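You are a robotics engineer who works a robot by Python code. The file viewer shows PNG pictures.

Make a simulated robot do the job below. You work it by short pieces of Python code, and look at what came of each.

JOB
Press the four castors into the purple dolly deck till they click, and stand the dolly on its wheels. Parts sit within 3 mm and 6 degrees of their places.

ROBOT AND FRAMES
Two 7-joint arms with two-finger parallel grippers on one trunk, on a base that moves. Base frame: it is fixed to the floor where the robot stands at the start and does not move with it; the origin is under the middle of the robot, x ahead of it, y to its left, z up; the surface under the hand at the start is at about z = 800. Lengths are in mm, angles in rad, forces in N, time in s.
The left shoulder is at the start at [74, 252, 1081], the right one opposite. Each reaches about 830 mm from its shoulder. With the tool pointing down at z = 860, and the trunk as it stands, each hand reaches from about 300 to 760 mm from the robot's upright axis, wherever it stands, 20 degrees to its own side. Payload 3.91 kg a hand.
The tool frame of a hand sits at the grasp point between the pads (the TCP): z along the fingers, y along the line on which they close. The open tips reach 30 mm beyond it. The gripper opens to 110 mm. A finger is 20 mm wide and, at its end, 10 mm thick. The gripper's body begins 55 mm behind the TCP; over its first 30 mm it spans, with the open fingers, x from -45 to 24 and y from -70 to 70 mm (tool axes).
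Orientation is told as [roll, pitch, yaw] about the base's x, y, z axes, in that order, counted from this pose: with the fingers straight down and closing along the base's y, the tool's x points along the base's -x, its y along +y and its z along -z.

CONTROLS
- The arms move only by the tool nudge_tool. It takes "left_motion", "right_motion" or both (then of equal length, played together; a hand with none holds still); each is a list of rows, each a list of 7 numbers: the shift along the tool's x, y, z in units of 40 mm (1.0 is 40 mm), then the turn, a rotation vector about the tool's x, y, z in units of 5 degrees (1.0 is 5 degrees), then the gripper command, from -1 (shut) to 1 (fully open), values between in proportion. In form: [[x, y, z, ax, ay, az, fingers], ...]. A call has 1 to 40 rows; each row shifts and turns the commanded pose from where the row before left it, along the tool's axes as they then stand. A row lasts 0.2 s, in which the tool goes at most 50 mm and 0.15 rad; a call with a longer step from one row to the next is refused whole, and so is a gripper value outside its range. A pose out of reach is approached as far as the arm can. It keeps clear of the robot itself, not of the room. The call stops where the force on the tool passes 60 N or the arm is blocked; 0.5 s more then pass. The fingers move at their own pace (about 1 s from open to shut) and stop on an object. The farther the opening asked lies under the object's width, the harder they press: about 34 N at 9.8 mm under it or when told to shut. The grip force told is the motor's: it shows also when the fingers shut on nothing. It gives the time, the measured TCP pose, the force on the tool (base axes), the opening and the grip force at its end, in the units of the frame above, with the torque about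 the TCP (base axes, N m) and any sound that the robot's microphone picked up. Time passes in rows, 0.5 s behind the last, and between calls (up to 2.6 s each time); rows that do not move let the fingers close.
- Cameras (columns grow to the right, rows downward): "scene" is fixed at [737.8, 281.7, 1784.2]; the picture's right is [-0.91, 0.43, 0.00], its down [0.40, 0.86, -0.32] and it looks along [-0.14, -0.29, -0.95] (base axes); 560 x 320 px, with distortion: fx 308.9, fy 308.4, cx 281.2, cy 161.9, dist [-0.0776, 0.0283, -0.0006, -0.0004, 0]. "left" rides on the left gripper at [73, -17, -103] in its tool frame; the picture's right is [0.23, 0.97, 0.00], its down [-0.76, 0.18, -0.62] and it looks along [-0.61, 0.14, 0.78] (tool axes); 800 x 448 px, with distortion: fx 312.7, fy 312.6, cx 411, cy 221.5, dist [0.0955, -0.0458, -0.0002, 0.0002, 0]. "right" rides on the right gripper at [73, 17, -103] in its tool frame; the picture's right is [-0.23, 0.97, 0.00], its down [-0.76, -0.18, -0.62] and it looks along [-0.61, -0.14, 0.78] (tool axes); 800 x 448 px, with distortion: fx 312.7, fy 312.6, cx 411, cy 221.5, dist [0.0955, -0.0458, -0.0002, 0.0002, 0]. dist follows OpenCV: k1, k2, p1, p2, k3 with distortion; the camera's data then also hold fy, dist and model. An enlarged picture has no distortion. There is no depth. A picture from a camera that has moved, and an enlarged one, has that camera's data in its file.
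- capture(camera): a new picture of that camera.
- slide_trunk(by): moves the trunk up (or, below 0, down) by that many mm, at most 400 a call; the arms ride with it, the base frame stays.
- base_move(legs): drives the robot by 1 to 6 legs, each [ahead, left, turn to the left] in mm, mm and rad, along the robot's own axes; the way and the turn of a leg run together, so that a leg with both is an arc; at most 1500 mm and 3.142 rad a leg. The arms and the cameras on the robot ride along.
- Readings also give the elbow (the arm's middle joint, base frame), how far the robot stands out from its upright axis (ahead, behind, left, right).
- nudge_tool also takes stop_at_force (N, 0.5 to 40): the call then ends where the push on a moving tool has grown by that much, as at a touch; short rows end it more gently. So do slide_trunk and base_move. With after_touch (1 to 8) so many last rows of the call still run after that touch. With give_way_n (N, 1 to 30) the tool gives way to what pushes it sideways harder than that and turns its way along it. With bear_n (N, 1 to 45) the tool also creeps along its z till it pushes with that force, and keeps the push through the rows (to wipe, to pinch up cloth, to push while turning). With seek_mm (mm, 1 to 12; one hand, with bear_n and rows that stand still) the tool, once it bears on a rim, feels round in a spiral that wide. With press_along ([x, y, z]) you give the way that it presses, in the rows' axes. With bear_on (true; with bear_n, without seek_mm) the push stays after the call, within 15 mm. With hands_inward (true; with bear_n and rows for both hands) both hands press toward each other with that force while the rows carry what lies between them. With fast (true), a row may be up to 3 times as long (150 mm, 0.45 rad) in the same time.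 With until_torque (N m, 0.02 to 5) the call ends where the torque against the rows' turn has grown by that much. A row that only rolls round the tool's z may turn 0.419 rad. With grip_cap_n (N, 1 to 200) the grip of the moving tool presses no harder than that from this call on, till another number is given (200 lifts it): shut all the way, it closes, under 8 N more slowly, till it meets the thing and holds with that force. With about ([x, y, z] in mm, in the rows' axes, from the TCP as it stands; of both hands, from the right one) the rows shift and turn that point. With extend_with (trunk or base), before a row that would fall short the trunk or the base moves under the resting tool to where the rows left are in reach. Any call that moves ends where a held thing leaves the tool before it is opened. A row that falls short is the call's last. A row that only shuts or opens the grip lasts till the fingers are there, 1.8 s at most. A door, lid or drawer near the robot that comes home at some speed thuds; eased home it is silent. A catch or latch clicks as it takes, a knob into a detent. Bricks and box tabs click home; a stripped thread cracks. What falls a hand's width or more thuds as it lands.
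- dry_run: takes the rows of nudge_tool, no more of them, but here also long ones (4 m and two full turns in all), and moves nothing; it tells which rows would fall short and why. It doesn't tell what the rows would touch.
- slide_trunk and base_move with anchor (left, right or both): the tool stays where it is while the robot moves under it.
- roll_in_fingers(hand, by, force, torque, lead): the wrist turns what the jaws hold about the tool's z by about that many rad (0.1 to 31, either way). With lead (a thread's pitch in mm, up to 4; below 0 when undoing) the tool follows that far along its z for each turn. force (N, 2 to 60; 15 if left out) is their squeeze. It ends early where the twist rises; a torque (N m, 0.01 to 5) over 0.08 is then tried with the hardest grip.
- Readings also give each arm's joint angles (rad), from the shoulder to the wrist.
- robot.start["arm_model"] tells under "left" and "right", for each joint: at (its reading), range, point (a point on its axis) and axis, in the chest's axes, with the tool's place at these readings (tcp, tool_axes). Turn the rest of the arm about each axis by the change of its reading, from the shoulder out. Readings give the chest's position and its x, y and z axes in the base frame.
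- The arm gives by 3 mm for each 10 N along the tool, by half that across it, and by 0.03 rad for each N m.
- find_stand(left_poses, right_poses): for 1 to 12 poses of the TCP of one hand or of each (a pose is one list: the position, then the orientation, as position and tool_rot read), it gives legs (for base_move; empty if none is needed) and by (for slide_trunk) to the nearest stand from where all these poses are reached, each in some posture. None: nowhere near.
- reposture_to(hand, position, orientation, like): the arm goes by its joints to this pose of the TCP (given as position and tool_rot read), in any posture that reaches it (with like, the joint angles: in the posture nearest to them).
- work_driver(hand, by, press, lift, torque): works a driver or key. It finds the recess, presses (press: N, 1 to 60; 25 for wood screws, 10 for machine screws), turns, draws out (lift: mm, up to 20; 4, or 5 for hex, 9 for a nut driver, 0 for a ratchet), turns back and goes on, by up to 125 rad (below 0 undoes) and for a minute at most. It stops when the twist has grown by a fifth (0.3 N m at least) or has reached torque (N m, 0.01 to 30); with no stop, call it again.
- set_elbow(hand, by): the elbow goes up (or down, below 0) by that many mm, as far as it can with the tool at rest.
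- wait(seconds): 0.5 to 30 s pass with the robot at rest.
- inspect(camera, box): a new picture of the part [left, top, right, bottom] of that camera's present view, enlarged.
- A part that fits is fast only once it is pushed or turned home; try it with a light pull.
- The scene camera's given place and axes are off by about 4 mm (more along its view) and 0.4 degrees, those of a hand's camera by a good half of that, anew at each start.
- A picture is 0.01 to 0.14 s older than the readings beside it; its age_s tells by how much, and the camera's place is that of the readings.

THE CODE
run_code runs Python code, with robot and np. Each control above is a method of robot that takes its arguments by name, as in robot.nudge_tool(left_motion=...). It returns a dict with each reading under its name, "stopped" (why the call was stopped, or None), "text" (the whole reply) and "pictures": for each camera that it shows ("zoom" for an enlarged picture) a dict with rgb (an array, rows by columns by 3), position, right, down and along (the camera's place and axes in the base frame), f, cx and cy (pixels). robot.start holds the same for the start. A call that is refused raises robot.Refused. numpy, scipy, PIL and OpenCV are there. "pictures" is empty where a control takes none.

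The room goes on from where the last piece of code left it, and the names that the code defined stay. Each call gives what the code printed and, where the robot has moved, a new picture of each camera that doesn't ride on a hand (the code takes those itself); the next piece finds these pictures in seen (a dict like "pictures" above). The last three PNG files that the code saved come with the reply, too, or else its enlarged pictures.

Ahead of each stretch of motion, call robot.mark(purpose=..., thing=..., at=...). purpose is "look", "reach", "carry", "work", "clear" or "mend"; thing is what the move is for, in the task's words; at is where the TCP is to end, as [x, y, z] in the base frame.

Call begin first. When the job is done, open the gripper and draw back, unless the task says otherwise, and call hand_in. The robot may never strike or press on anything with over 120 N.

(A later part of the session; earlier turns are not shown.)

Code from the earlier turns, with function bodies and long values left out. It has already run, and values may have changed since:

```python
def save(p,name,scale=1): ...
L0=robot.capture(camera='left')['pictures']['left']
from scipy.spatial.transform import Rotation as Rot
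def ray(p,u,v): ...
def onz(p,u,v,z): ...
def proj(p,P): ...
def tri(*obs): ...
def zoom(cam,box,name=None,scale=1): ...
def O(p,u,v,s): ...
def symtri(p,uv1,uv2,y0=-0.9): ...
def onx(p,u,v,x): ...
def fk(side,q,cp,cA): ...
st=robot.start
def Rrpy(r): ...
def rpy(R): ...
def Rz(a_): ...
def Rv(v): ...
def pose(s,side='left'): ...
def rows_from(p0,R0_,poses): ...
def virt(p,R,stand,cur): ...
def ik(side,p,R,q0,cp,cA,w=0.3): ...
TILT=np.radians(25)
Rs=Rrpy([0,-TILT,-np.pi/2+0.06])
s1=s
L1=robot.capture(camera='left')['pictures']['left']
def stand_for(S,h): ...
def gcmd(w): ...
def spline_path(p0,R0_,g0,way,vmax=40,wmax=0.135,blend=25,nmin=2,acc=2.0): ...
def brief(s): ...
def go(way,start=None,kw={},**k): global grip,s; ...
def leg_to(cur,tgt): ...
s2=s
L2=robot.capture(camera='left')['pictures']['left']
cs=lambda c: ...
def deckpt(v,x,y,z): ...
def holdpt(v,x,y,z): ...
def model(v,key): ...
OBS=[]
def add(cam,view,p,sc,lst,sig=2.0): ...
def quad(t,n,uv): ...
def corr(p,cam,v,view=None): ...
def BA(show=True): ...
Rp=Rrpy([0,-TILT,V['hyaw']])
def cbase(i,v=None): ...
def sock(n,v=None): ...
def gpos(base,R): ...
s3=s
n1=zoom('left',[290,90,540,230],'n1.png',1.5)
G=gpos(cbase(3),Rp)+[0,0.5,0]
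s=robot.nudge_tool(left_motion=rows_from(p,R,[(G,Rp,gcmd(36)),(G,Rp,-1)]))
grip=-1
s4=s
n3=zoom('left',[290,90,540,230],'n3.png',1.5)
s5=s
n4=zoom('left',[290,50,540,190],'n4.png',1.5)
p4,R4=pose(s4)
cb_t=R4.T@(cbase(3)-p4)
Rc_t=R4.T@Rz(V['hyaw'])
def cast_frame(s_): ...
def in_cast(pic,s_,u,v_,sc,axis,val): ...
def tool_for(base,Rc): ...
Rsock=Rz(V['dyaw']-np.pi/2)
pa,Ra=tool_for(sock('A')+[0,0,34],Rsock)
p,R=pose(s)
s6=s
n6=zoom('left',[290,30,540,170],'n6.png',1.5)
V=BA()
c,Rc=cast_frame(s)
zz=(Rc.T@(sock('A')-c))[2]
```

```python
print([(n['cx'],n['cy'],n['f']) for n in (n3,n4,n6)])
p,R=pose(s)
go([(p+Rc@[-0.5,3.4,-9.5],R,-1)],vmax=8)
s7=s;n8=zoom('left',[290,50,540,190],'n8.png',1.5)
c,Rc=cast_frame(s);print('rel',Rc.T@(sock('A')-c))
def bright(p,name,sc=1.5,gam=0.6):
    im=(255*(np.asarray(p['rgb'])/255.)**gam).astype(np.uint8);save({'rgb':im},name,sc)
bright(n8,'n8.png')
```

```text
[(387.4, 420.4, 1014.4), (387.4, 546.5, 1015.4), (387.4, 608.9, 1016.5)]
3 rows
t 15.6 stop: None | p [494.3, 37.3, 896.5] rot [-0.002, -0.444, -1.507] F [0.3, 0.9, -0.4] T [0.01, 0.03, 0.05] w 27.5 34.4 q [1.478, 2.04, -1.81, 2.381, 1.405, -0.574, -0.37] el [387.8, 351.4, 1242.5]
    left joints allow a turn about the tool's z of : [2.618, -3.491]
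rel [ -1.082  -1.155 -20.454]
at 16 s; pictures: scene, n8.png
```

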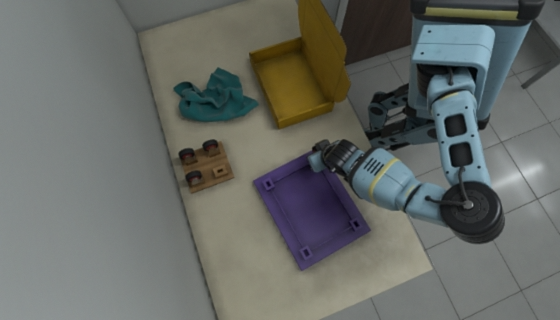

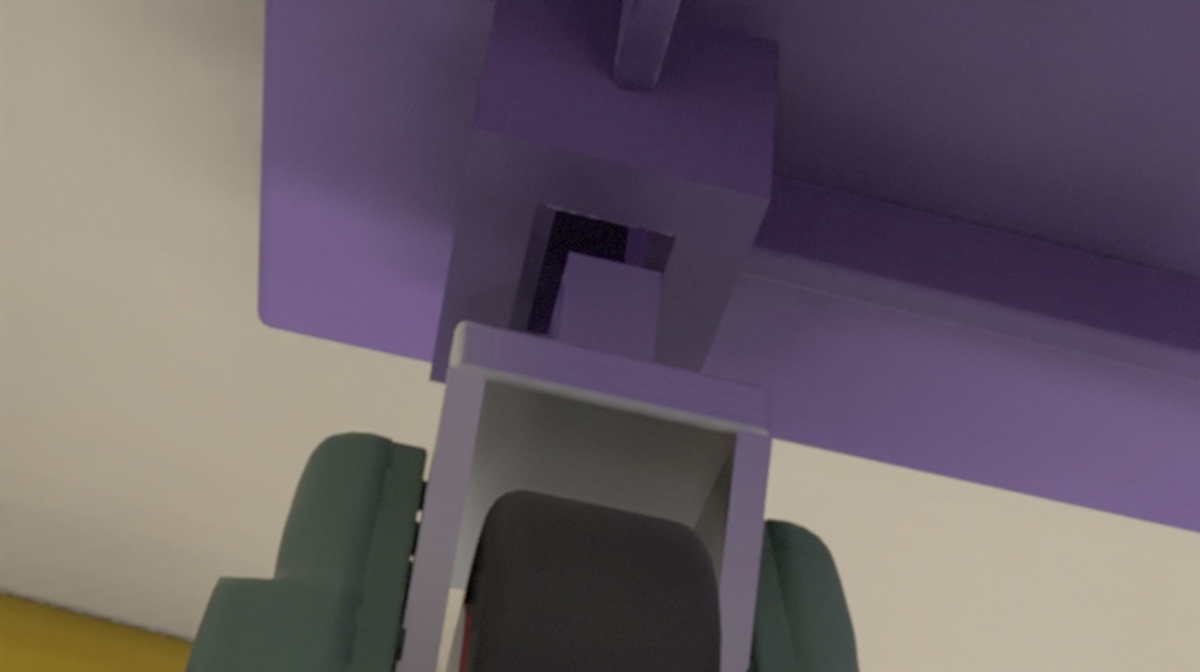

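```python
def camtool(pic,s_):
    p,R=pose(s_);C=np.array([pic['right'],pic['down'],pic['along']]).T
    return R.T@(pic['position']-p),R.T@C
for pic,s_ in ((L0,st),(L1,s1),(L2,s2),(n1,s3),(n3,s4),(n4,s5),(n6,s6),(n8,s7)):
    t_,C_=camtool(pic,s_);print(t_,Rot.from_matrix(C_).as_rotvec()*1000)
cap=robot.capture(camera='left');print(cap['text'],cap.keys());print(cap['pictures']['left']['position'],n8['position'])
```

```text
[  72.917  -17.024 -103.517] [-565.676 -452.402 1284.617]
[  73.211  -16.195 -102.741] [-569.204 -450.859 1286.759]
[  72.521  -15.442 -101.789] [-565.398 -452.088 1289.394]
[ 73.472 -17.036 -99.85 ] [-569.    -450.914 1288.39 ]
[  73.631  -17.248 -102.837] [-566.723 -449.576 1288.844]
[  73.553  -16.88  -100.678] [-567.683 -451.99  1285.821]
[  73.921  -16.196 -101.882] [-565.131 -451.234 1287.426]
[  74.863  -16.396 -103.46 ] [-567.007 -450.221 1287.311]
taken dict_keys(['stopped', 'text', 'taken', 'pictures'])
[471.  148.1 957.8] [471.  148.1 957.8]
at 16 s; pictures: none, as the robot has not moved
```

```python
CT=np.array([72.95,-17.0,-103.45]);CR=Rv(np.array([-566.9,-451.2,1287.3])/1000)
def ppose(pic):
    C=Rot.from_matrix(np.array([pic['right'],pic['down'],pic['along']]).T).as_matrix()
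    R=C@CR.T;return np.array(pic['position'])-R@CT,R
def fake(pic,s_):
    p,R=ppose(pic);return {'left_position':p,'left_tool_rot':rpy(R),'left_gripper_width':s_['left_gripper_width']}
def now(): return ppose(robot.capture(camera='left')['pictures']['left'])
for i,o in enumerate(OBS):
    if o[2][0]=='tip': OBS[i]=(o[0],o[1],('tip',fake(o[3][0],o[2][1]),*o[2][2:]),o[3],o[4])
V=BA()
p4,R4=ppose(n3);cb_t=R4.T@(cbase(3)-p4);Rc_t=R4.T@Rz(V['hyaw']);print('cb_t',cb_t)
def cast_frame(pic): 
    p,R=ppose(pic);return p+R@cb_t,R@Rc_t
def in_cast(pic,u,v_,axis,val,sc=1.5):
    o,d_=ray(corr(pic,'left',V),*O(pic,u,v_,sc)[1:]);c,Rc=cast_frame(pic);o=Rc.T@(o-c);d_=Rc.T@d_
    return o+d_*(val-o[axis])/d_[axis]
for n in (n1,n3,n4,n6,n8): print(ppose(n)[0],rpy(ppose(n)[1]))
c,Rc=cast_frame(n8);rel=Rc.T@(sock('A')-c);print('rel',rel,Rot.from_matrix(Rc.T@Rz(V['dyaw']-np.pi/2)).as_rotvec())
for uv in ((475,127),(770,197),(540,203),(676,237),(430,379)): print(in_cast(n8,*uv,2,rel[2]))
for uv in ((569,252),(662,273)): print('stem',in_cast(n8,*uv,0,-8))
for uv in ((458,319),(770,389)): print('plate',in_cast(n8,*uv,2,0))
for uv in ((439,79),(810,166)): print('blk0',in_cast(n3,*uv,2,0))
```

```text
rms 0.6224606727831183
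dx=572.8±0.5; dy=158.3±0.4; dyaw=0.0631±0.0013; ax=88.3±0.2; ay=120.3±0.2; bx=14.0±0.1; by=17.0±0.1; zs=41.7±0.4; zp=19.9±0.4; zt=798.7±0.8; Dx=125.5±0.3; Dy=160.2±0.3; cx_=6.7±0.1; cy_=10.2±0.1; hx=829.2±0.7; hy=-107.7±0.3; hyaw=-0.0573±0.0018; Hx=75.2±0.2; Hy=69.9±0.2; zh=9.3±0.3; sp=40.2±0.1; kx=20.0±0.1; ky=16.0±0.1; zk=31.5±0.3; px=15.7±0.2; py=14.0±0.1; ft=44.0±0.3; fx=3.8±0.2; fw=9.7±0.3; fz=29.8±0.7; fy=0.9±0.3; scene_t0=-0.9±2.2; scene_r0=-0.0018±0.0024; scene_t1=2.6±2.4; scene_r1=0.0029±0.0022; scene_t2=-4.6±1.3; scene_r2=-0.0052±0.0013; left_t0=1.8±0.4; left_r0=-0.0008±0.0014; left_t1=-0.4±0.6; left_r1=0.0005±0.0015; left_t2=1.8±0.6; left_r2=0.0030±0.0014; right_t0=1.3±0.8; right_r0=0.0064±0.0022; right_t1=-1.1±1.1; right_r1=0.0034±0.0019; right_t2=2.7±0.9; right_r2=-0.0014±0.0019; c1x=0.2±0.3; c1y=-0.2±0.2; c2x=0.0±0.7; c2y=0.0±0.7; c3x=0.3±0.2; c3y=-0.0±0.1; c4x=0.4±0.3; c4y=-0.1±0.2; R0_t0=0.1±0.4; R0_r0=0.0009±0.0015; R0_t1=-0.1±0.4; R0_r1=0.0006±0.0015; R0_t2=0.1±0.4; R0_r2=-0.0003±0.0014; L0_t0=0.1±0.4; L0_r0=0.0007±0.0011; L0_t1=-0.2±0.4; L0_r1=0.0011±0.0012; L0_t2=0.2±0.3; L0_r2=0.0016±0.0011; L1_t0=-0.0±0.4; L1_r0=-0.0004±0.0011; L1_t1=-0.1±0.4; L1_r1=0.0003±0.0011; L1_t2=-0.1±0.3; L1_r2=-0.0006±0.0011; L2_t0=0.0±0.3; L2_r0=0.0007±0.0012; L2_t1=-0.1±0.3; L2_r1=-0.0012±0.0012; L2_t2=0.1±0.3; L2_r2=0.0004±0.0012; L3_t0=0.2±0.3; L3_r0=-0.0011±0.0015; L3_t1=0.5±0.4; L3_r1=0.0002±0.0013; L3_t2=-0.0±0.4; L3_r2=-0.0001±0.0014; L6_t0=-0.2±0.4; L6_r0=0.0000±0.0014; L6_t1=-0.1±0.4; L6_r1=-0.0003±0.0014; L6_t2=-0.2±0.4; L6_r2=-0.0005±0.0015
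cb_t [ 9.324 -0.454 34.16 ]
[784.984 -65.968 866.639] [-0.003 -0.432 -0.061]
[785.454 -64.571 865.014] [ 0.003 -0.445 -0.059]
[789.413 -64.058 922.56 ] [ 0.001 -0.444 -0.057]
[489.242  37.99  906.039] [ 0.001 -0.445 -1.509]
[494.871  39.119 895.623] [-0.002 -0.443 -1.507]
rel [  0.079  -2.495 -20.399] [ 0.004 -0.001 -0.001]
[-18.224 -15.416 -20.399]
[-18.343  12.376 -20.399]
[-11.539  -8.195 -20.399]
[-11.303   5.224 -20.399]
[ 15.516 -15.595 -20.399]
stem [ -8.     -4.506 -18.795]
stem [ -8.      4.796 -18.861]
plate [-15.668 -13.959   0.   ]
plate [-15.598  14.09    0.   ]
blk0 [-20.932 -16.262   0.   ]
blk0 [-20.616  16.065   0.   ]
at 16 s; pictures: none, as the robot has not moved
```

```python
p,R=pose(s)
robot.mark(purpose='work',thing='first castor',at=(p+[-1.5,0,-21]).tolist())
lat=Rc@[-0.3,-1.6,0]
ps=[(p+lat+[0,0,-z],R,-1) for z in (1,4,8,12,16,19,22,25,27)]
s=robot.nudge_tool(left_motion=rows_from(p,R,ps),stop_at_force=15);brief(s)
n9=zoom('left',[290,50,540,190]);bright(n9,'n9.png');print(ppose(n9)[0])
```

```text
t 17.6 stop: None | p [492.5, 38.6, 875.6] rot [0.0, -0.443, -1.509] F [-2.5, 2.3, 8.9] T [0.12, 0.03, -0.03] w 27.5 33.9 q [1.463, 1.99, -1.869, 2.349, 1.319, -0.515, -0.318] el [399.5, 347.1, 1237.4]
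    left joints allow a turn about the tool's z of : [5.76, -3.491]
    heard : snap
[493.112  39.222 875.233]
at 18 s; pictures: scene, n9.png
```

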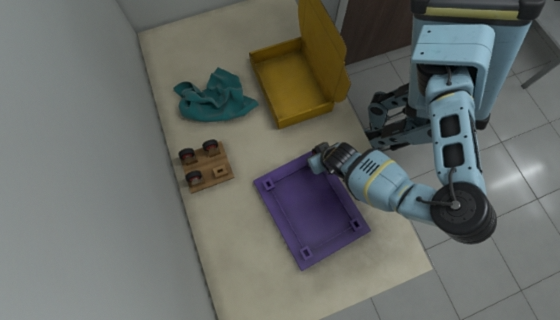

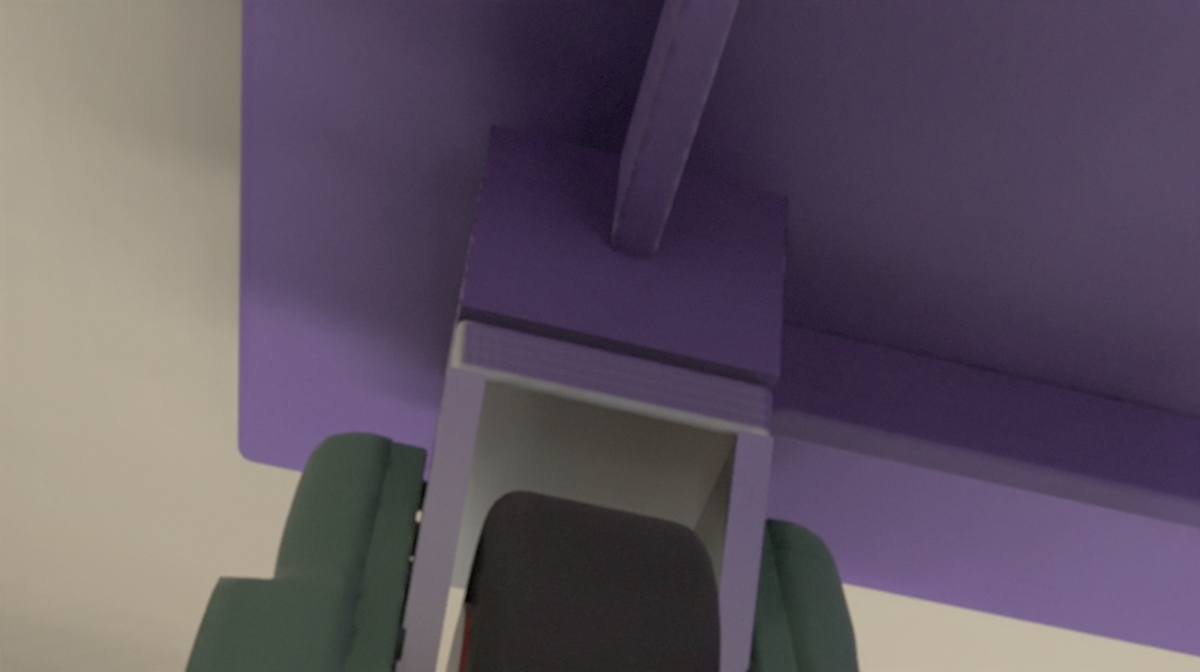

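```python
p,R=pose(s);p_seat=p.copy()
robot.mark(purpose='work',thing='first castor',at=(p+[0,0,3]).tolist())
ps=[(p+[0,0,z],R,-1) for z in (4,8,8,8,8)]
s=robot.nudge_tool(left_motion=rows_from(p,R,ps));brief(s)
n10=zoom('left',[290,50,540,190]);bright(n10,'n10.png');print(ppose(n10)[0])
```

```text
t 18.7 stop: None | p [492.9, 38.3, 878.6] rot [-0.003, -0.445, -1.506] F [-0.3, 0.3, -4.8] T [-0.1, 0.05, 0.01] w 27.5 33.5 q [1.496, 1.995, -1.892, 2.347, 1.333, -0.531, -0.33] el [397.0, 350.0, 1235.9]
    left_mean force : [0.19, -0.2, -5.74]
    right_mean force : [0.03, 0.08, 0.17]
    left joints allow a turn about the tool's z of : [5.76, -3.491]
[492.545  38.886 877.971]
at 19 s; pictures: scene, n10.png
```

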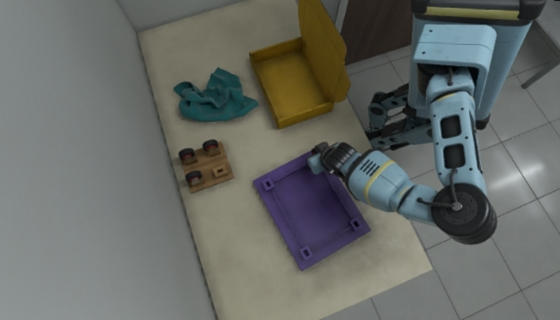

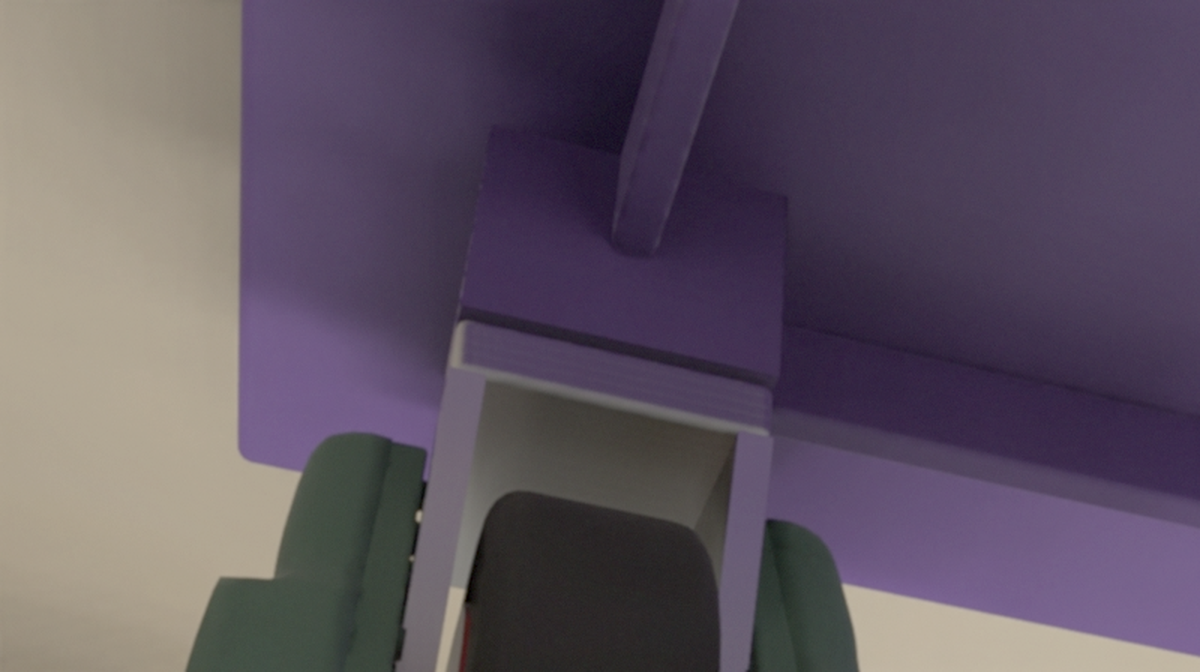

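```python
def release_and_reach(i,name,prev,down=3.5,via=None,out=(5,20,68)):
    global s,grip
    p,R=pose(s)
    robot.mark(purpose='clear',thing=prev,at=(p+[0,0,-down]).tolist())
    q=p+[0,0,-down]
    s=robot.nudge_tool(left_motion=rows_from(p,R,[(q,R,-1),(q,R,gcmd(46))]));grip=gcmd(46);brief(s)
    p,R=pose(s);p=(p+now()[0])/2
    G=gpos(cbase(i),Rp)+[0,0,1.5]
    way=[(p+out,R,grip)]+(via or [])+[(G-78*Rp[:,2],Rp,grip),(G,Rp,grip)]
    print(robot.dry_run(left_motion=rows_from(p,R,way))['text'],G)
    robot.mark(purpose='reach',thing=name,at=G.tolist())
    go(way,start=(p,R),vmax=[30]+[40]*(len(way)-2)+[20],blend=[12]+[40]*(len(way)-3)+[20])
Rp=Rrpy([0,-TILT,V['hyaw']])
release_and_reach(1,'second castor','first castor')
o1=zoom('left',[290,90,540,230]);bright(o1,'o1.png',gam=0.75);print(ppose(o1)[0]);so1=s
```

```text
t 19.4 stop: None | p [492.0, 38.1, 877.4] rot [-0.005, -0.447, -1.507] F [0.1, -0.5, 0.5] T [-0.03, 0.01, 0.0] w 45.6 0.1 q [1.492, 1.995, -1.895, 2.347, 1.33, -0.524, -0.33] el [397.0, 350.0, 1235.9]
    left joints allow a turn about the tool's z of : [5.76, -3.491]
every row is in reach [ 780.675 -145.391  867.258]
19 rows
t 23.6 stop: None | p [781.2, -145.9, 868.9] rot [0.005, -0.44, -0.057] F [-0.2, 0.4, -0.3] T [0.03, 0.01, 0.03] w 45.6 0.0 q [1.543, 1.073, -1.499, 1.361, 1.011, -1.112, 1.257] el [555.0, 115.3, 1131.4]
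    left joints allow a turn about the tool's z of : [4.363, -1.745]
[ 781.994 -143.769  866.544]
at 24 s; pictures: scene, o1.png
```

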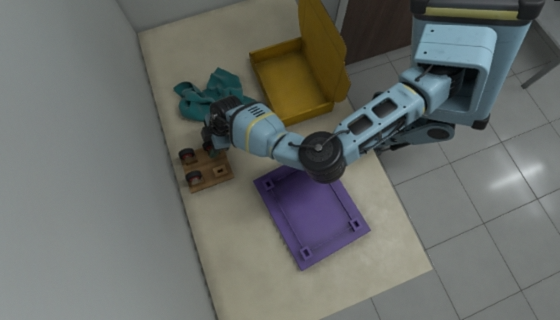

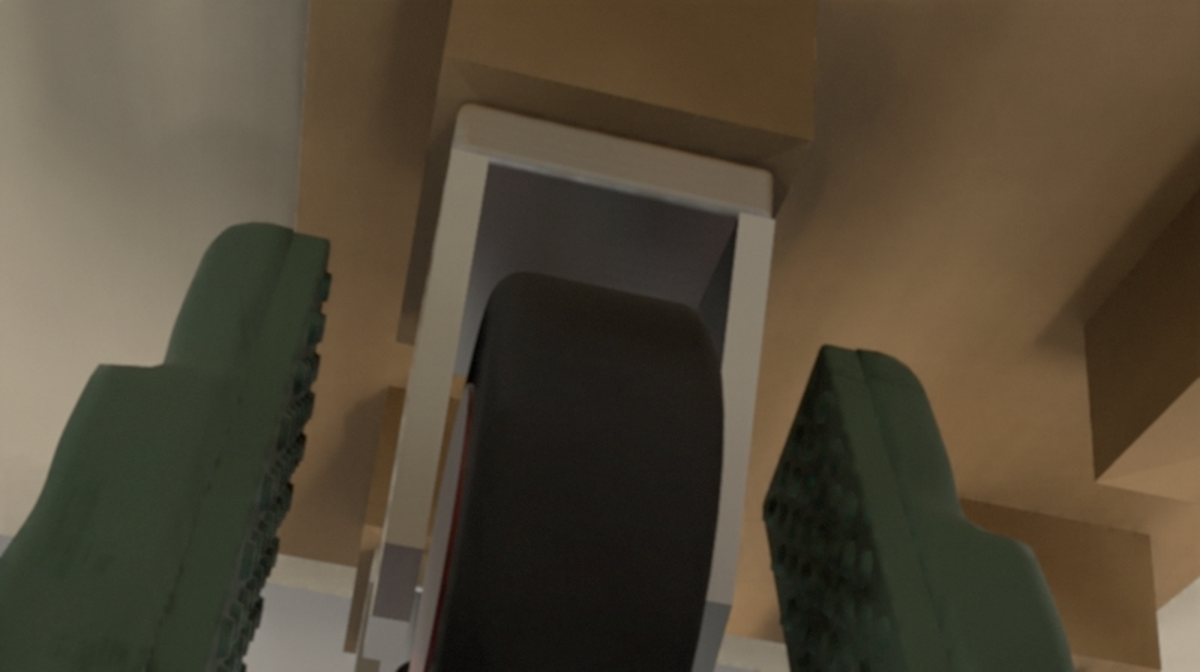

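```python
def fit_t(pic,Rw,lst,sc=1.5):
    """position of a frame with known world axes Rw, from picture points; returned in the tool frame"""
    pc=corr(pic,'left',V);A=np.zeros((3,3));b=np.zeros(3);rs=[]
    for X,(u,v_) in lst:
        o,d_=ray(pc,*O(pic,u,v_,sc)[1:]);M=np.eye(3)-np.outer(d_,d_);o=o-Rw@np.array(X,float);A+=M;b+=M@o;rs.append((o,M))
    t=np.linalg.solve(A,b);p,R=ppose(pic)
    return R.T@(t-p),np.array([np.linalg.norm(M@(t-o)) for o,M in rs])
BT=[(-17,-14,0),(-17,14,0)];BB=[(-17,-14,-21.8),(-17,14,-21.8)];CH=[(-10.2,-6.7,0),(-10.2,6.7,0),(10.2,6.7,0),(10.2,-6.7,0)]
Rsock=Rz(V['dyaw']-np.pi/2)
t9,e_=fit_t(n9,Rsock,list(zip(BT+BB+[(39.3,-36.5,-22.4)],[(461,305),(779,374),(491,126),(788,198),(239,455)])));print('seated socket in tool',t9,e_,Rc_t.T@(t9-cb_t))
t8,e_=fit_t(n8,Rsock,list(zip(BT+BB[1:]+CH[:2]+[(17,-14,0),(39.3,-36.5,-22.4)],[(475,127),(770,197),(778,42),(540,203),(676,237),(430,379),(260,322)])));print('before',t8,e_,Rc_t.T@(t8-cb_t))
CP=[(-15.65,-14,0),(-15.65,14.05,0),(-8,-4.5,-18.8),(-8,4.8,-18.85)]
t4,e_=fit_t(n8,ppose(n8)[1]@Rc_t,list(zip(CP,[(458,319),(770,389),(569,252),(662,273)])));print(t4,e_)
def grasp_lift(name,dest):
    global s,grip,Rc_t
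    p,R=pose(s)
    s=robot.nudge_tool(left_motion=[[0,0,0,0,0,0,-1]]);grip=-1;brief(s)
    pic=zoom('left',[290,90,540,230]);p,R=pose(s)
    Rc_t=Rot.from_matrix([R,ppose(pic)[1]]).mean().as_matrix().T@Rz(V['hyaw'])
    assert 25<s['left_gripper_width']<30
    robot.mark(purpose='carry',thing=name,at=gpos(sock(dest),Rs).tolist())
    go([(p+[0,0,45],R,-1)],vmax=22)
    return pic
o2=grasp_lift('second castor','B');bright(o2,'o2.png',gam=0.75)
o3=zoom('left',[290,50,540,190]);bright(o3,'o3.png',gam=0.75)
o4=zoom('scene',[285,215,379,273],'o4.png',2)
```

```text
seated socket in tool [10.132 -0.425 33.227] [0.212 0.087 0.119 0.218 0.531] [-1.13   0.029  0.496]
before [19.099 -2.035 52.756] [0.168 0.05  0.088 0.078 0.22  0.07  0.384] [ -0.829  -1.531 -20.995]
[ 9.323 -0.44  34.15 ] [0.032 0.034 0.021 0.024]
t 24.1 stop: None | p [781.1, -146.1, 868.9] rot [0.005, -0.44, -0.057] F [0.1, -0.2, 0.2] T [-0.06, -0.02, -0.03] w 27.4 34.0 q [1.541, 1.073, -1.499, 1.361, 1.011, -1.112, 1.257] el [555.0, 115.3, 1131.4]
    left_mean force : [-0.27, -0.36, 0.18]
    right_mean force : [-0.1, -0.12, -0.13]
    left joints allow a turn about the tool's z of : [4.363, -1.745]
4 rows
t 25.3 stop: None | p [780.7, -145.0, 912.0] rot [0.005, -0.44, -0.057] F [0.4, 0.5, -0.1] T [-0.03, 0.06, 0.01] w 27.5 33.8 q [1.63, 1.115, -1.504, 1.429, 1.047, -1.196, 1.239] el [554.5, 125.0, 1150.6]
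    left joints allow a turn about the tool's z of : [4.363, -1.745]
at 25 s; pictures: scene, o2.png, o3.png, o4.png
```

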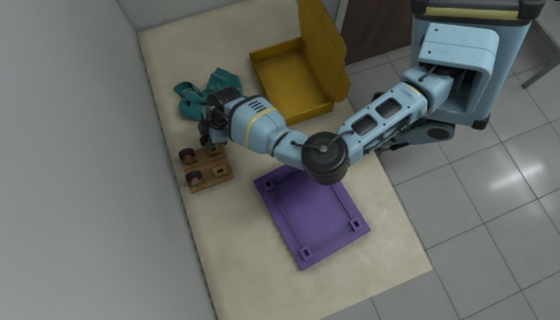

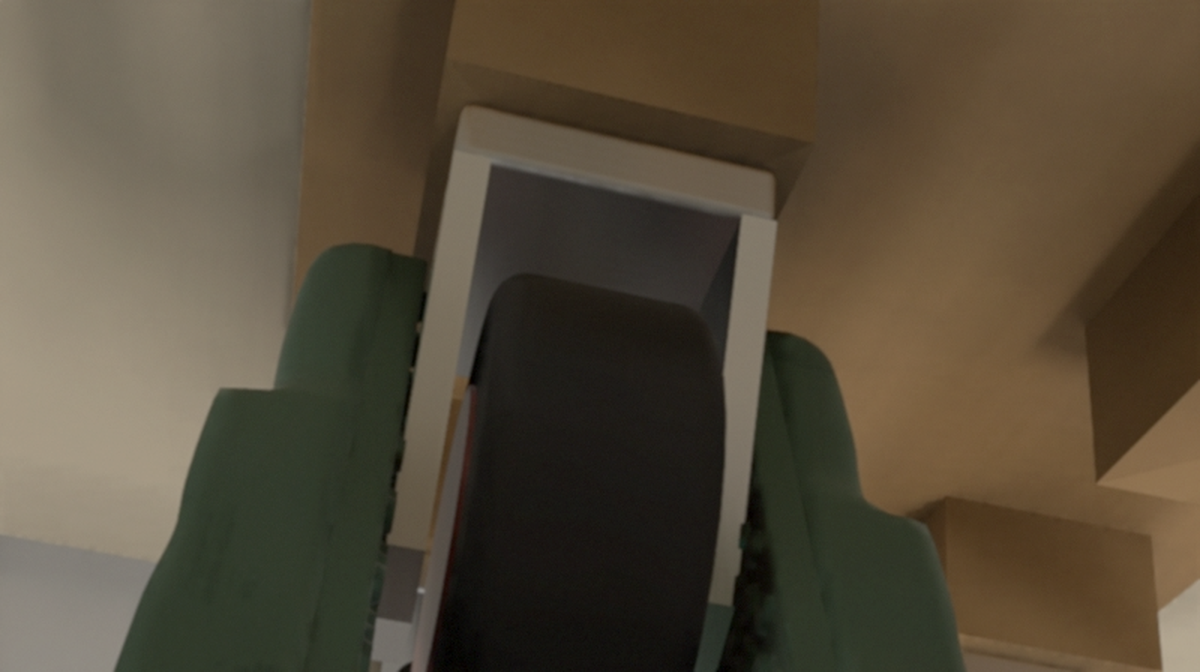

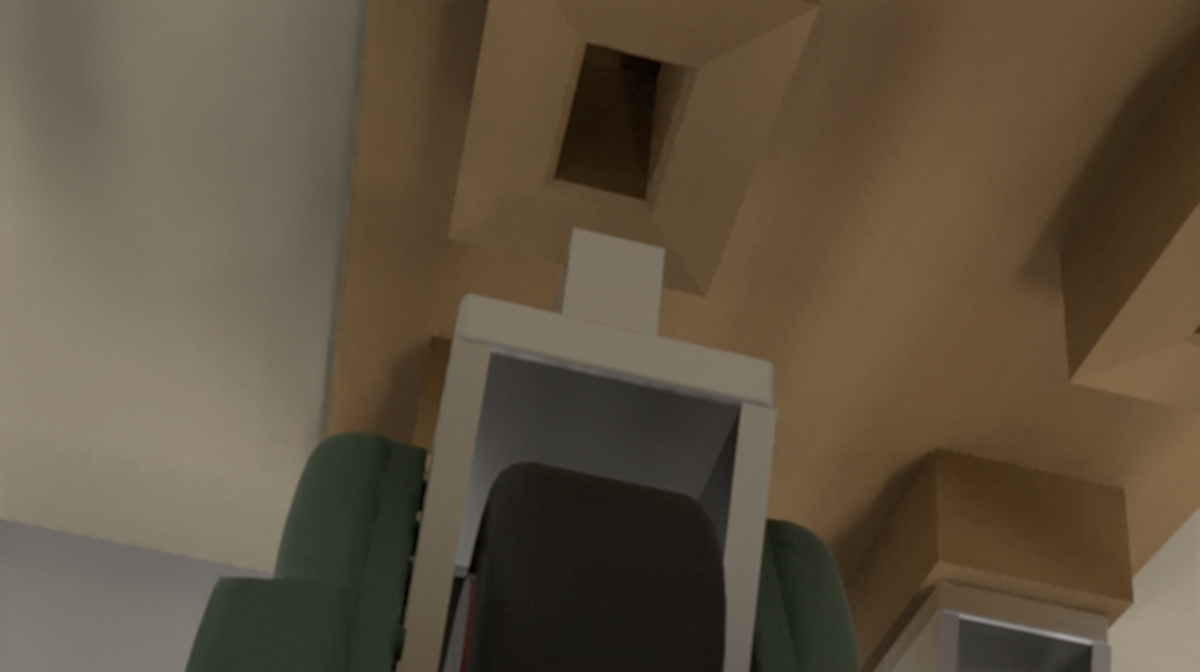

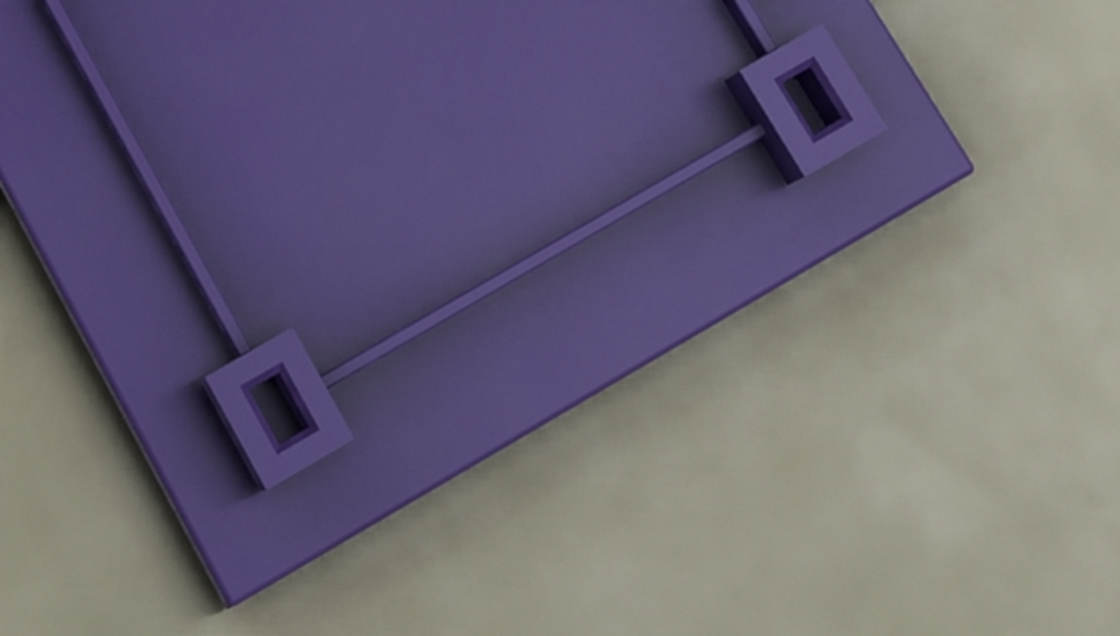

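```python
def set_castor(pic,uv):
    global cb_t
    t,e_=fit_t(pic,ppose(pic)[1]@Rc_t,list(zip(CP,uv)));cb_t=t+Rc_t@[-1.1,0,0.5];print('cb_t',cb_t,e_)
def carry(dest,via=None,h=27):
    p,R=pose(s)
    pa,Ra=tool_for(sock(dest)+[0,0,h+0.8],Rsock)
    d_=(p-pa)*[1,1,0];d_/=np.linalg.norm(d_)
    way=(via or [(p-d_*25+[0,0,20],Rz(-0.05)@R,-1)])+[(pa+d_*22+[0,0,22],Rz(0.06)@Ra,-1),(pa,Ra,-1)]
    print(robot.dry_run(left_motion=rows_from(p,R,way))['text'],pa)
    go(way,vmax=[38]*(len(way)-1)+[12])
set_castor(o3,[(463,291),(775,362),(573,228),(665,249)])
carry('B')
o5=zoom('left',[290,30,540,170]);bright(o5,'o5.png')
```

```text
cb_t [12.004 -0.483 34.627] [0.033 0.052 0.012 0.083]
every row is in reach [477.112 276.7   904.622]
18 rows
t 29.4 stop: None | p [478.4, 275.0, 904.8] rot [0.006, -0.437, -1.506] F [-0.6, -0.4, -1.0] T [0.01, 0.01, 0.01] w 27.5 34.4 q [1.574, 2.513, -2.002, 1.993, 2.162, -0.82, -1.625] el [233.0, 388.4, 1271.8]
    left joints allow a turn about the tool's z of : [1.396, -5.061]
at 29 s; pictures: scene, o5.png
```

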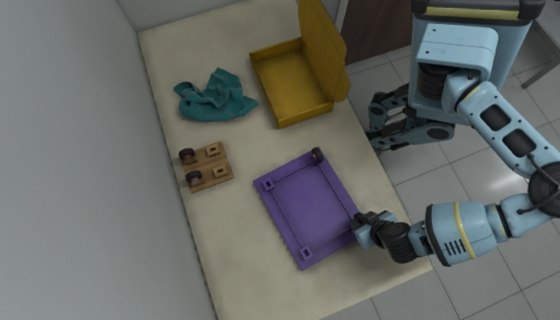

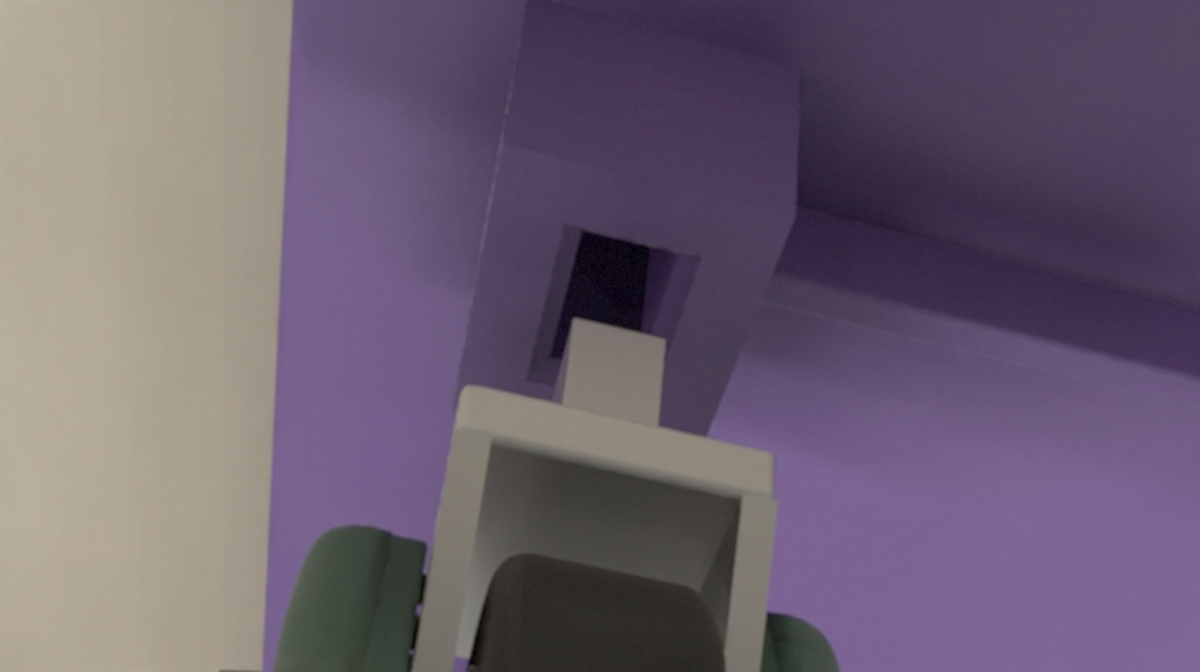

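```python
def sock_rel(pic,lst):
    t,e_=fit_t(pic,Rsock,lst);rel=Rc_t.T@(t-cb_t);p,R=pose(s)
    print('rel',rel,e_,'rot',Rot.from_matrix((R@Rc_t).T@Rsock).as_rotvec(),'world',p+R@t);return rel
rel=sock_rel(o5,list(zip(BT+BB[1:]+CH[:2]+CH[3:],[(502,143),(795,212),(800,70),(566,223),(700,256),(526,379)])))
print(sock('B'))
def press_rows(rel,over=6):
    p,R=pose(s);lat=R@Rc_t@[rel[0],rel[1],0];D=-rel[2]
    zs=list(np.linspace(min(3,D-21),D-2,7))+[D+1,D+3.5,D+over]
    return rows_from(p,R,[(p+lat+[0,0,-z],R,-1) for z in zs])
print(robot.dry_run(left_motion=press_rows(rel))['text'])
```

```text
rel [ -1.32   -0.272 -26.723] [0.109 0.359 0.146 0.094 0.054 0.132] rot [-0.001 -0.003 -0.002] world [478.042 272.585 841.625]
[477.033 272.809 840.377]
every row is in reach
at 29 s; pictures: scene
```

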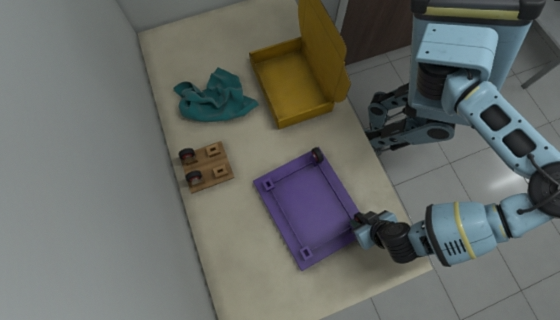

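```python
def press(rel,name,over=6,stop=18):
    global s
    p,R=pose(s)
    robot.mark(purpose='work',thing=name,at=(p+R@Rc_t@rel).tolist())
    s=robot.nudge_tool(left_motion=press_rows(rel,over),stop_at_force=stop);brief(s)
    print('went down',p[2]-s['left_position'][2])
press(rel*[0.8,1,1],'second castor')
o6=zoom('left',[290,50,540,190]);bright(o6,'o6.png')
```

```text
t 32.2 stop: stopped in row 10 (left hand): the force on the tool changed by as much as was asked; the commanded pose now lies on the row's line, as far along as the tool got | p [477.8, 278.4, 878.5] rot [0.004, -0.44, -1.503] F [-1.4, -1.8, 3.9] T [0.01, 0.02, 0.01] w 27.5 33.5 q [1.58, 2.456, -2.087, 1.948, 2.201, -0.747, -1.689] el [250.7, 390.2, 1267.2]
    left joints allow a turn about the tool's z of : [1.396, -5.236]
    heard : snap
    stopped in row 10 (left hand) : the force on the tool changed by as much as was asked; the commanded pose now lies on the row's line, as far along as the tool got
went down 26.299999999999955
at 32 s; pictures: scene, o6.png
```

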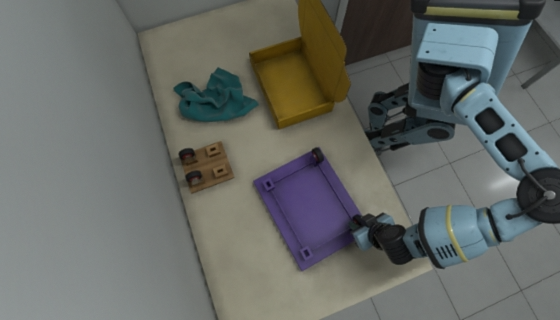

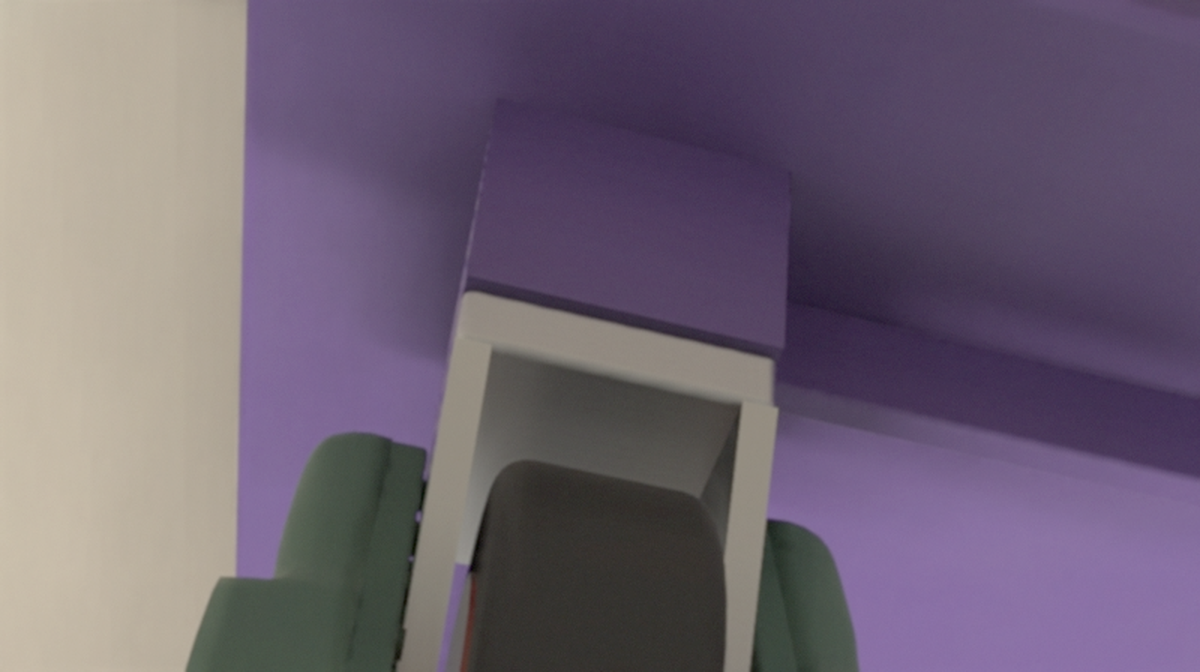

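```python
def pull(name):
    global s
    p,R=pose(s);up=3.8+max(0,s['left_ft_force'][2])*0.4
    robot.mark(purpose='work',thing=name,at=(p+[0,0,2.5]).tolist())
    s=robot.nudge_tool(left_motion=rows_from(p,R,[(p+[0,0,z],R,-1) for z in (up/2,up,up,up)]));brief(s);print('rose',s['left_position'][2]-p[2])
pull('second castor')
o7=zoom('left',[290,50,540,190]);bright(o7,'o7.png')
p,R=pose(s);G=gpos(cbase(4),Rp)
print(robot.dry_run(left_motion=rows_from(p,R,spline_path(p,R,0,[(p+[6,0,64],R,0),(G-78*Rp[:,2],Rp,0),(G,Rp,0)])))['text'])
```

```text
t 33.0 stop: None | p [478.2, 276.9, 881.4] rot [0.004, -0.43, -1.504] F [1.9, -0.8, -5.7] T [0.26, 0.02, 0.0] w 27.5 34.1 q [1.56, 2.461, -2.073, 1.962, 2.192, -0.742, -1.676] el [252.3, 387.9, 1272.6]
    left_mean force : [0.52, -0.48, -5.62]
    right_mean force : [0.08, -0.12, 0.09]
    left joints allow a turn about the tool's z of : [1.396, -5.061]
rose 2.8999999999999773
every row is in reach
at 33 s; pictures: scene, o7.png
```

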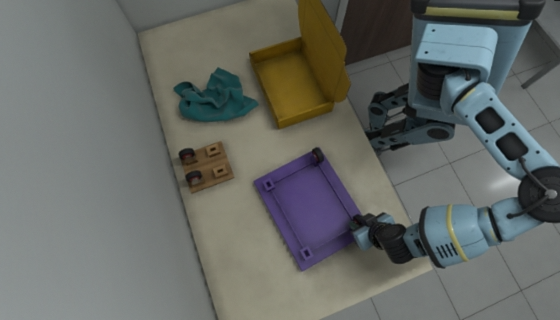

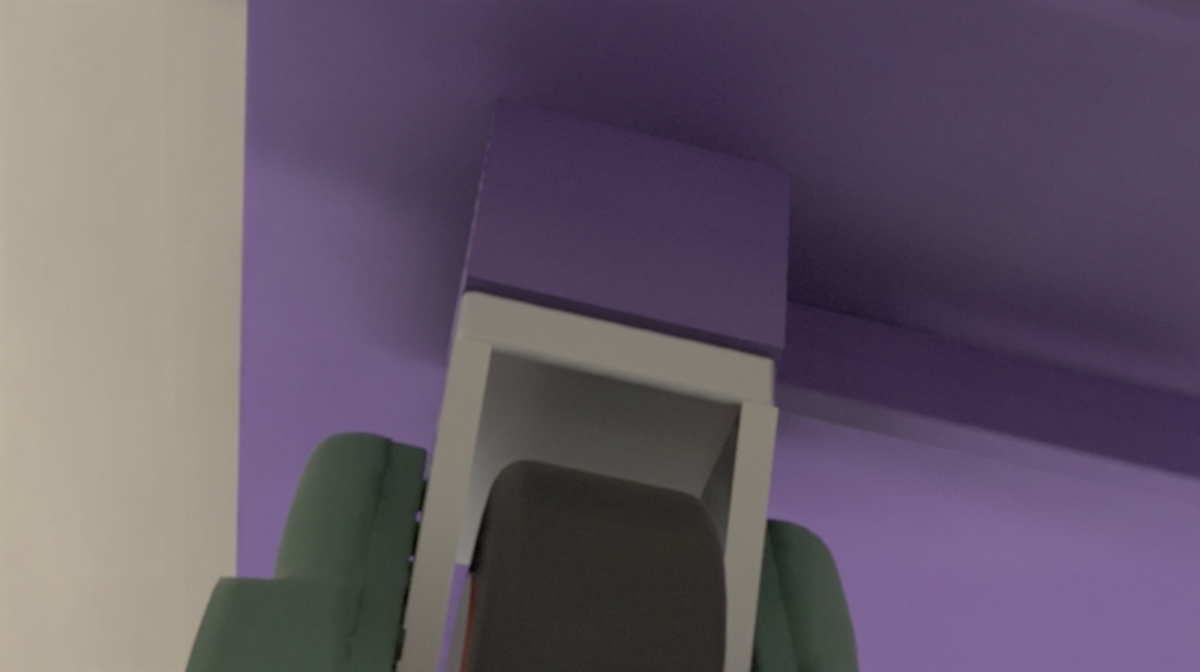

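```python
release_and_reach(4,'third castor','second castor',down=4,out=(4,0,70))
q1=zoom('left',[290,90,540,230]);bright(q1,'q1.png',gam=0.75);print(ppose(q1)[0])
```

```text
t 33.7 stop: None | p [478.8, 277.2, 879.5] rot [-0.002, -0.437, -1.502] F [0.4, -0.1, -0.9] T [-0.01, 0.02, 0.04] w 45.4 0.1 q [1.574, 2.454, -2.084, 1.95, 2.199, -0.749, -1.682] el [255.1, 387.4, 1263.3]
    left joints allow a turn about the tool's z of : [1.396, -5.061]
every row is in reach [865.694 -69.629 867.258]
20 rows
t 38.9 stop: None | p [865.6, -72.3, 866.9] rot [0.001, -0.443, -0.065] F [-0.7, 0.0, 0.5] T [0.0, 0.02, 0.0] w 45.4 0.1 q [1.042, 0.88, -0.421, 1.0, 0.674, -1.236, 0.63] el [527.2, 102.9, 1045.3]
    left joints allow a turn about the tool's z of : [3.84, -3.316]
[865.354 -69.5   866.545]
at 39 s; pictures: scene, q1.png
```

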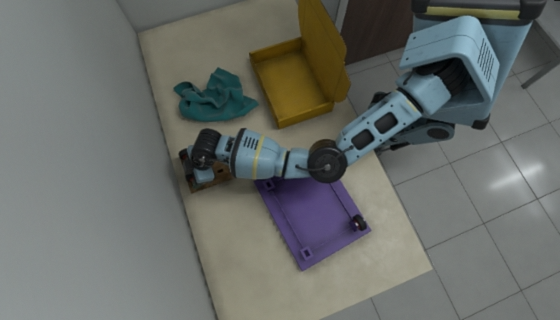

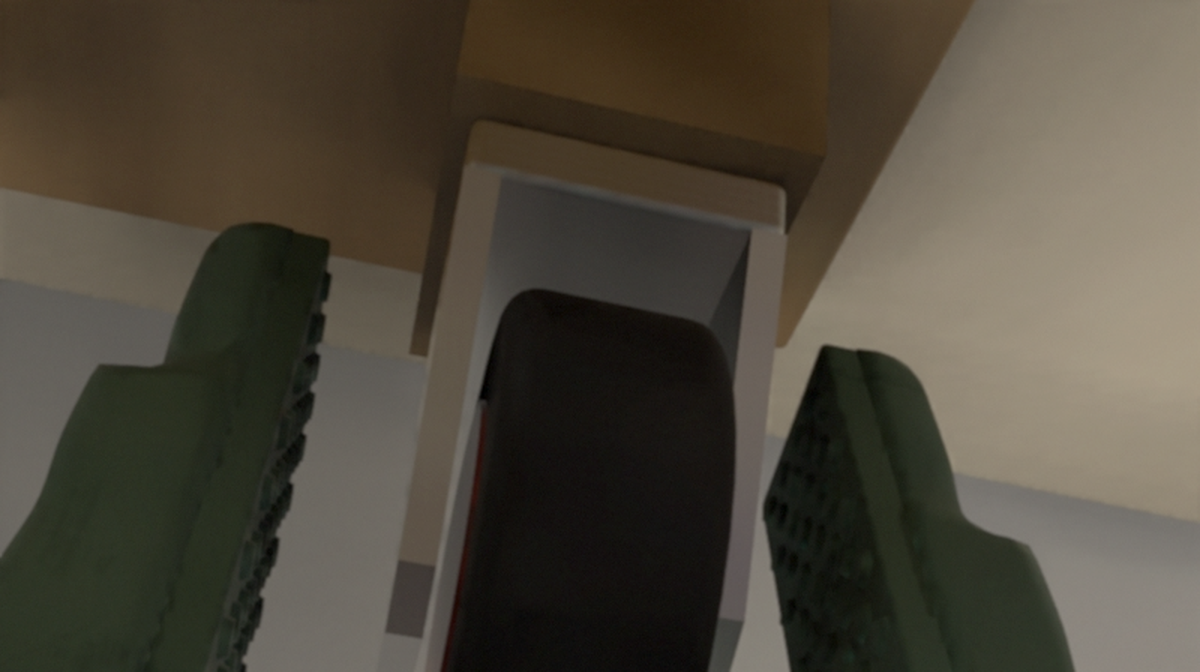

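```python
def grasp_lift(name,dest,dt=(0,0,0),up=45):
    global s,grip,Rc_t
    s=robot.nudge_tool(left_motion=[[dt[0]/40,dt[1]/40,dt[2]/40,0,0,0,gcmd(38)],[0,0,0,0,0,0,-1]]);grip=-1;brief(s)
    pic=zoom('left',[290,90,540,230]);p,R=pose(s)
    Rc_t=Rot.from_matrix([R,ppose(pic)[1]]).mean().as_matrix().T@Rz(V['hyaw'])
    assert 25<s['left_gripper_width']<30
    robot.mark(purpose='carry',thing=name,at=gpos(sock(dest),Rs).tolist())
    go([(p+[0,0,up],R,-1)],vmax=22)
    return pic
q2=grasp_lift('third castor','C',(0,1.1,0));bright(q2,'q2.png',gam=0.75)
q3=zoom('left',[290,50,540,190]);bright(q3,'q3.png',gam=0.75)
q4=zoom('scene',[285,215,379,273],'q4.png',2)
```

```text
t 39.7 stop: None | p [864.9, -69.8, 868.0] rot [0.001, -0.447, -0.064] F [0.0, 0.5, 1.2] T [0.01, 0.0, -0.01] w 27.5 34.4 q [1.037, 0.885, -0.419, 1.009, 0.675, -1.237, 0.634] el [527.2, 105.6, 1047.5]
    left joints allow a turn about the tool's z of : [3.84, -3.316]
4 rows
t 40.9 stop: None | p [862.4, -68.5, 914.8] rot [0.002, -0.444, -0.065] F [0.4, -0.4, -1.1] T [0.0, 0.01, -0.01] w 27.6 33.9 q [1.065, 0.93, -0.398, 1.107, 0.693, -1.351, 0.646] el [530.2, 118.3, 1059.1]
    left joints allow a turn about the tool's z of : [3.84, -3.316]
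at 41 s; pictures: scene, q2.png, q3.png, q4.png
```

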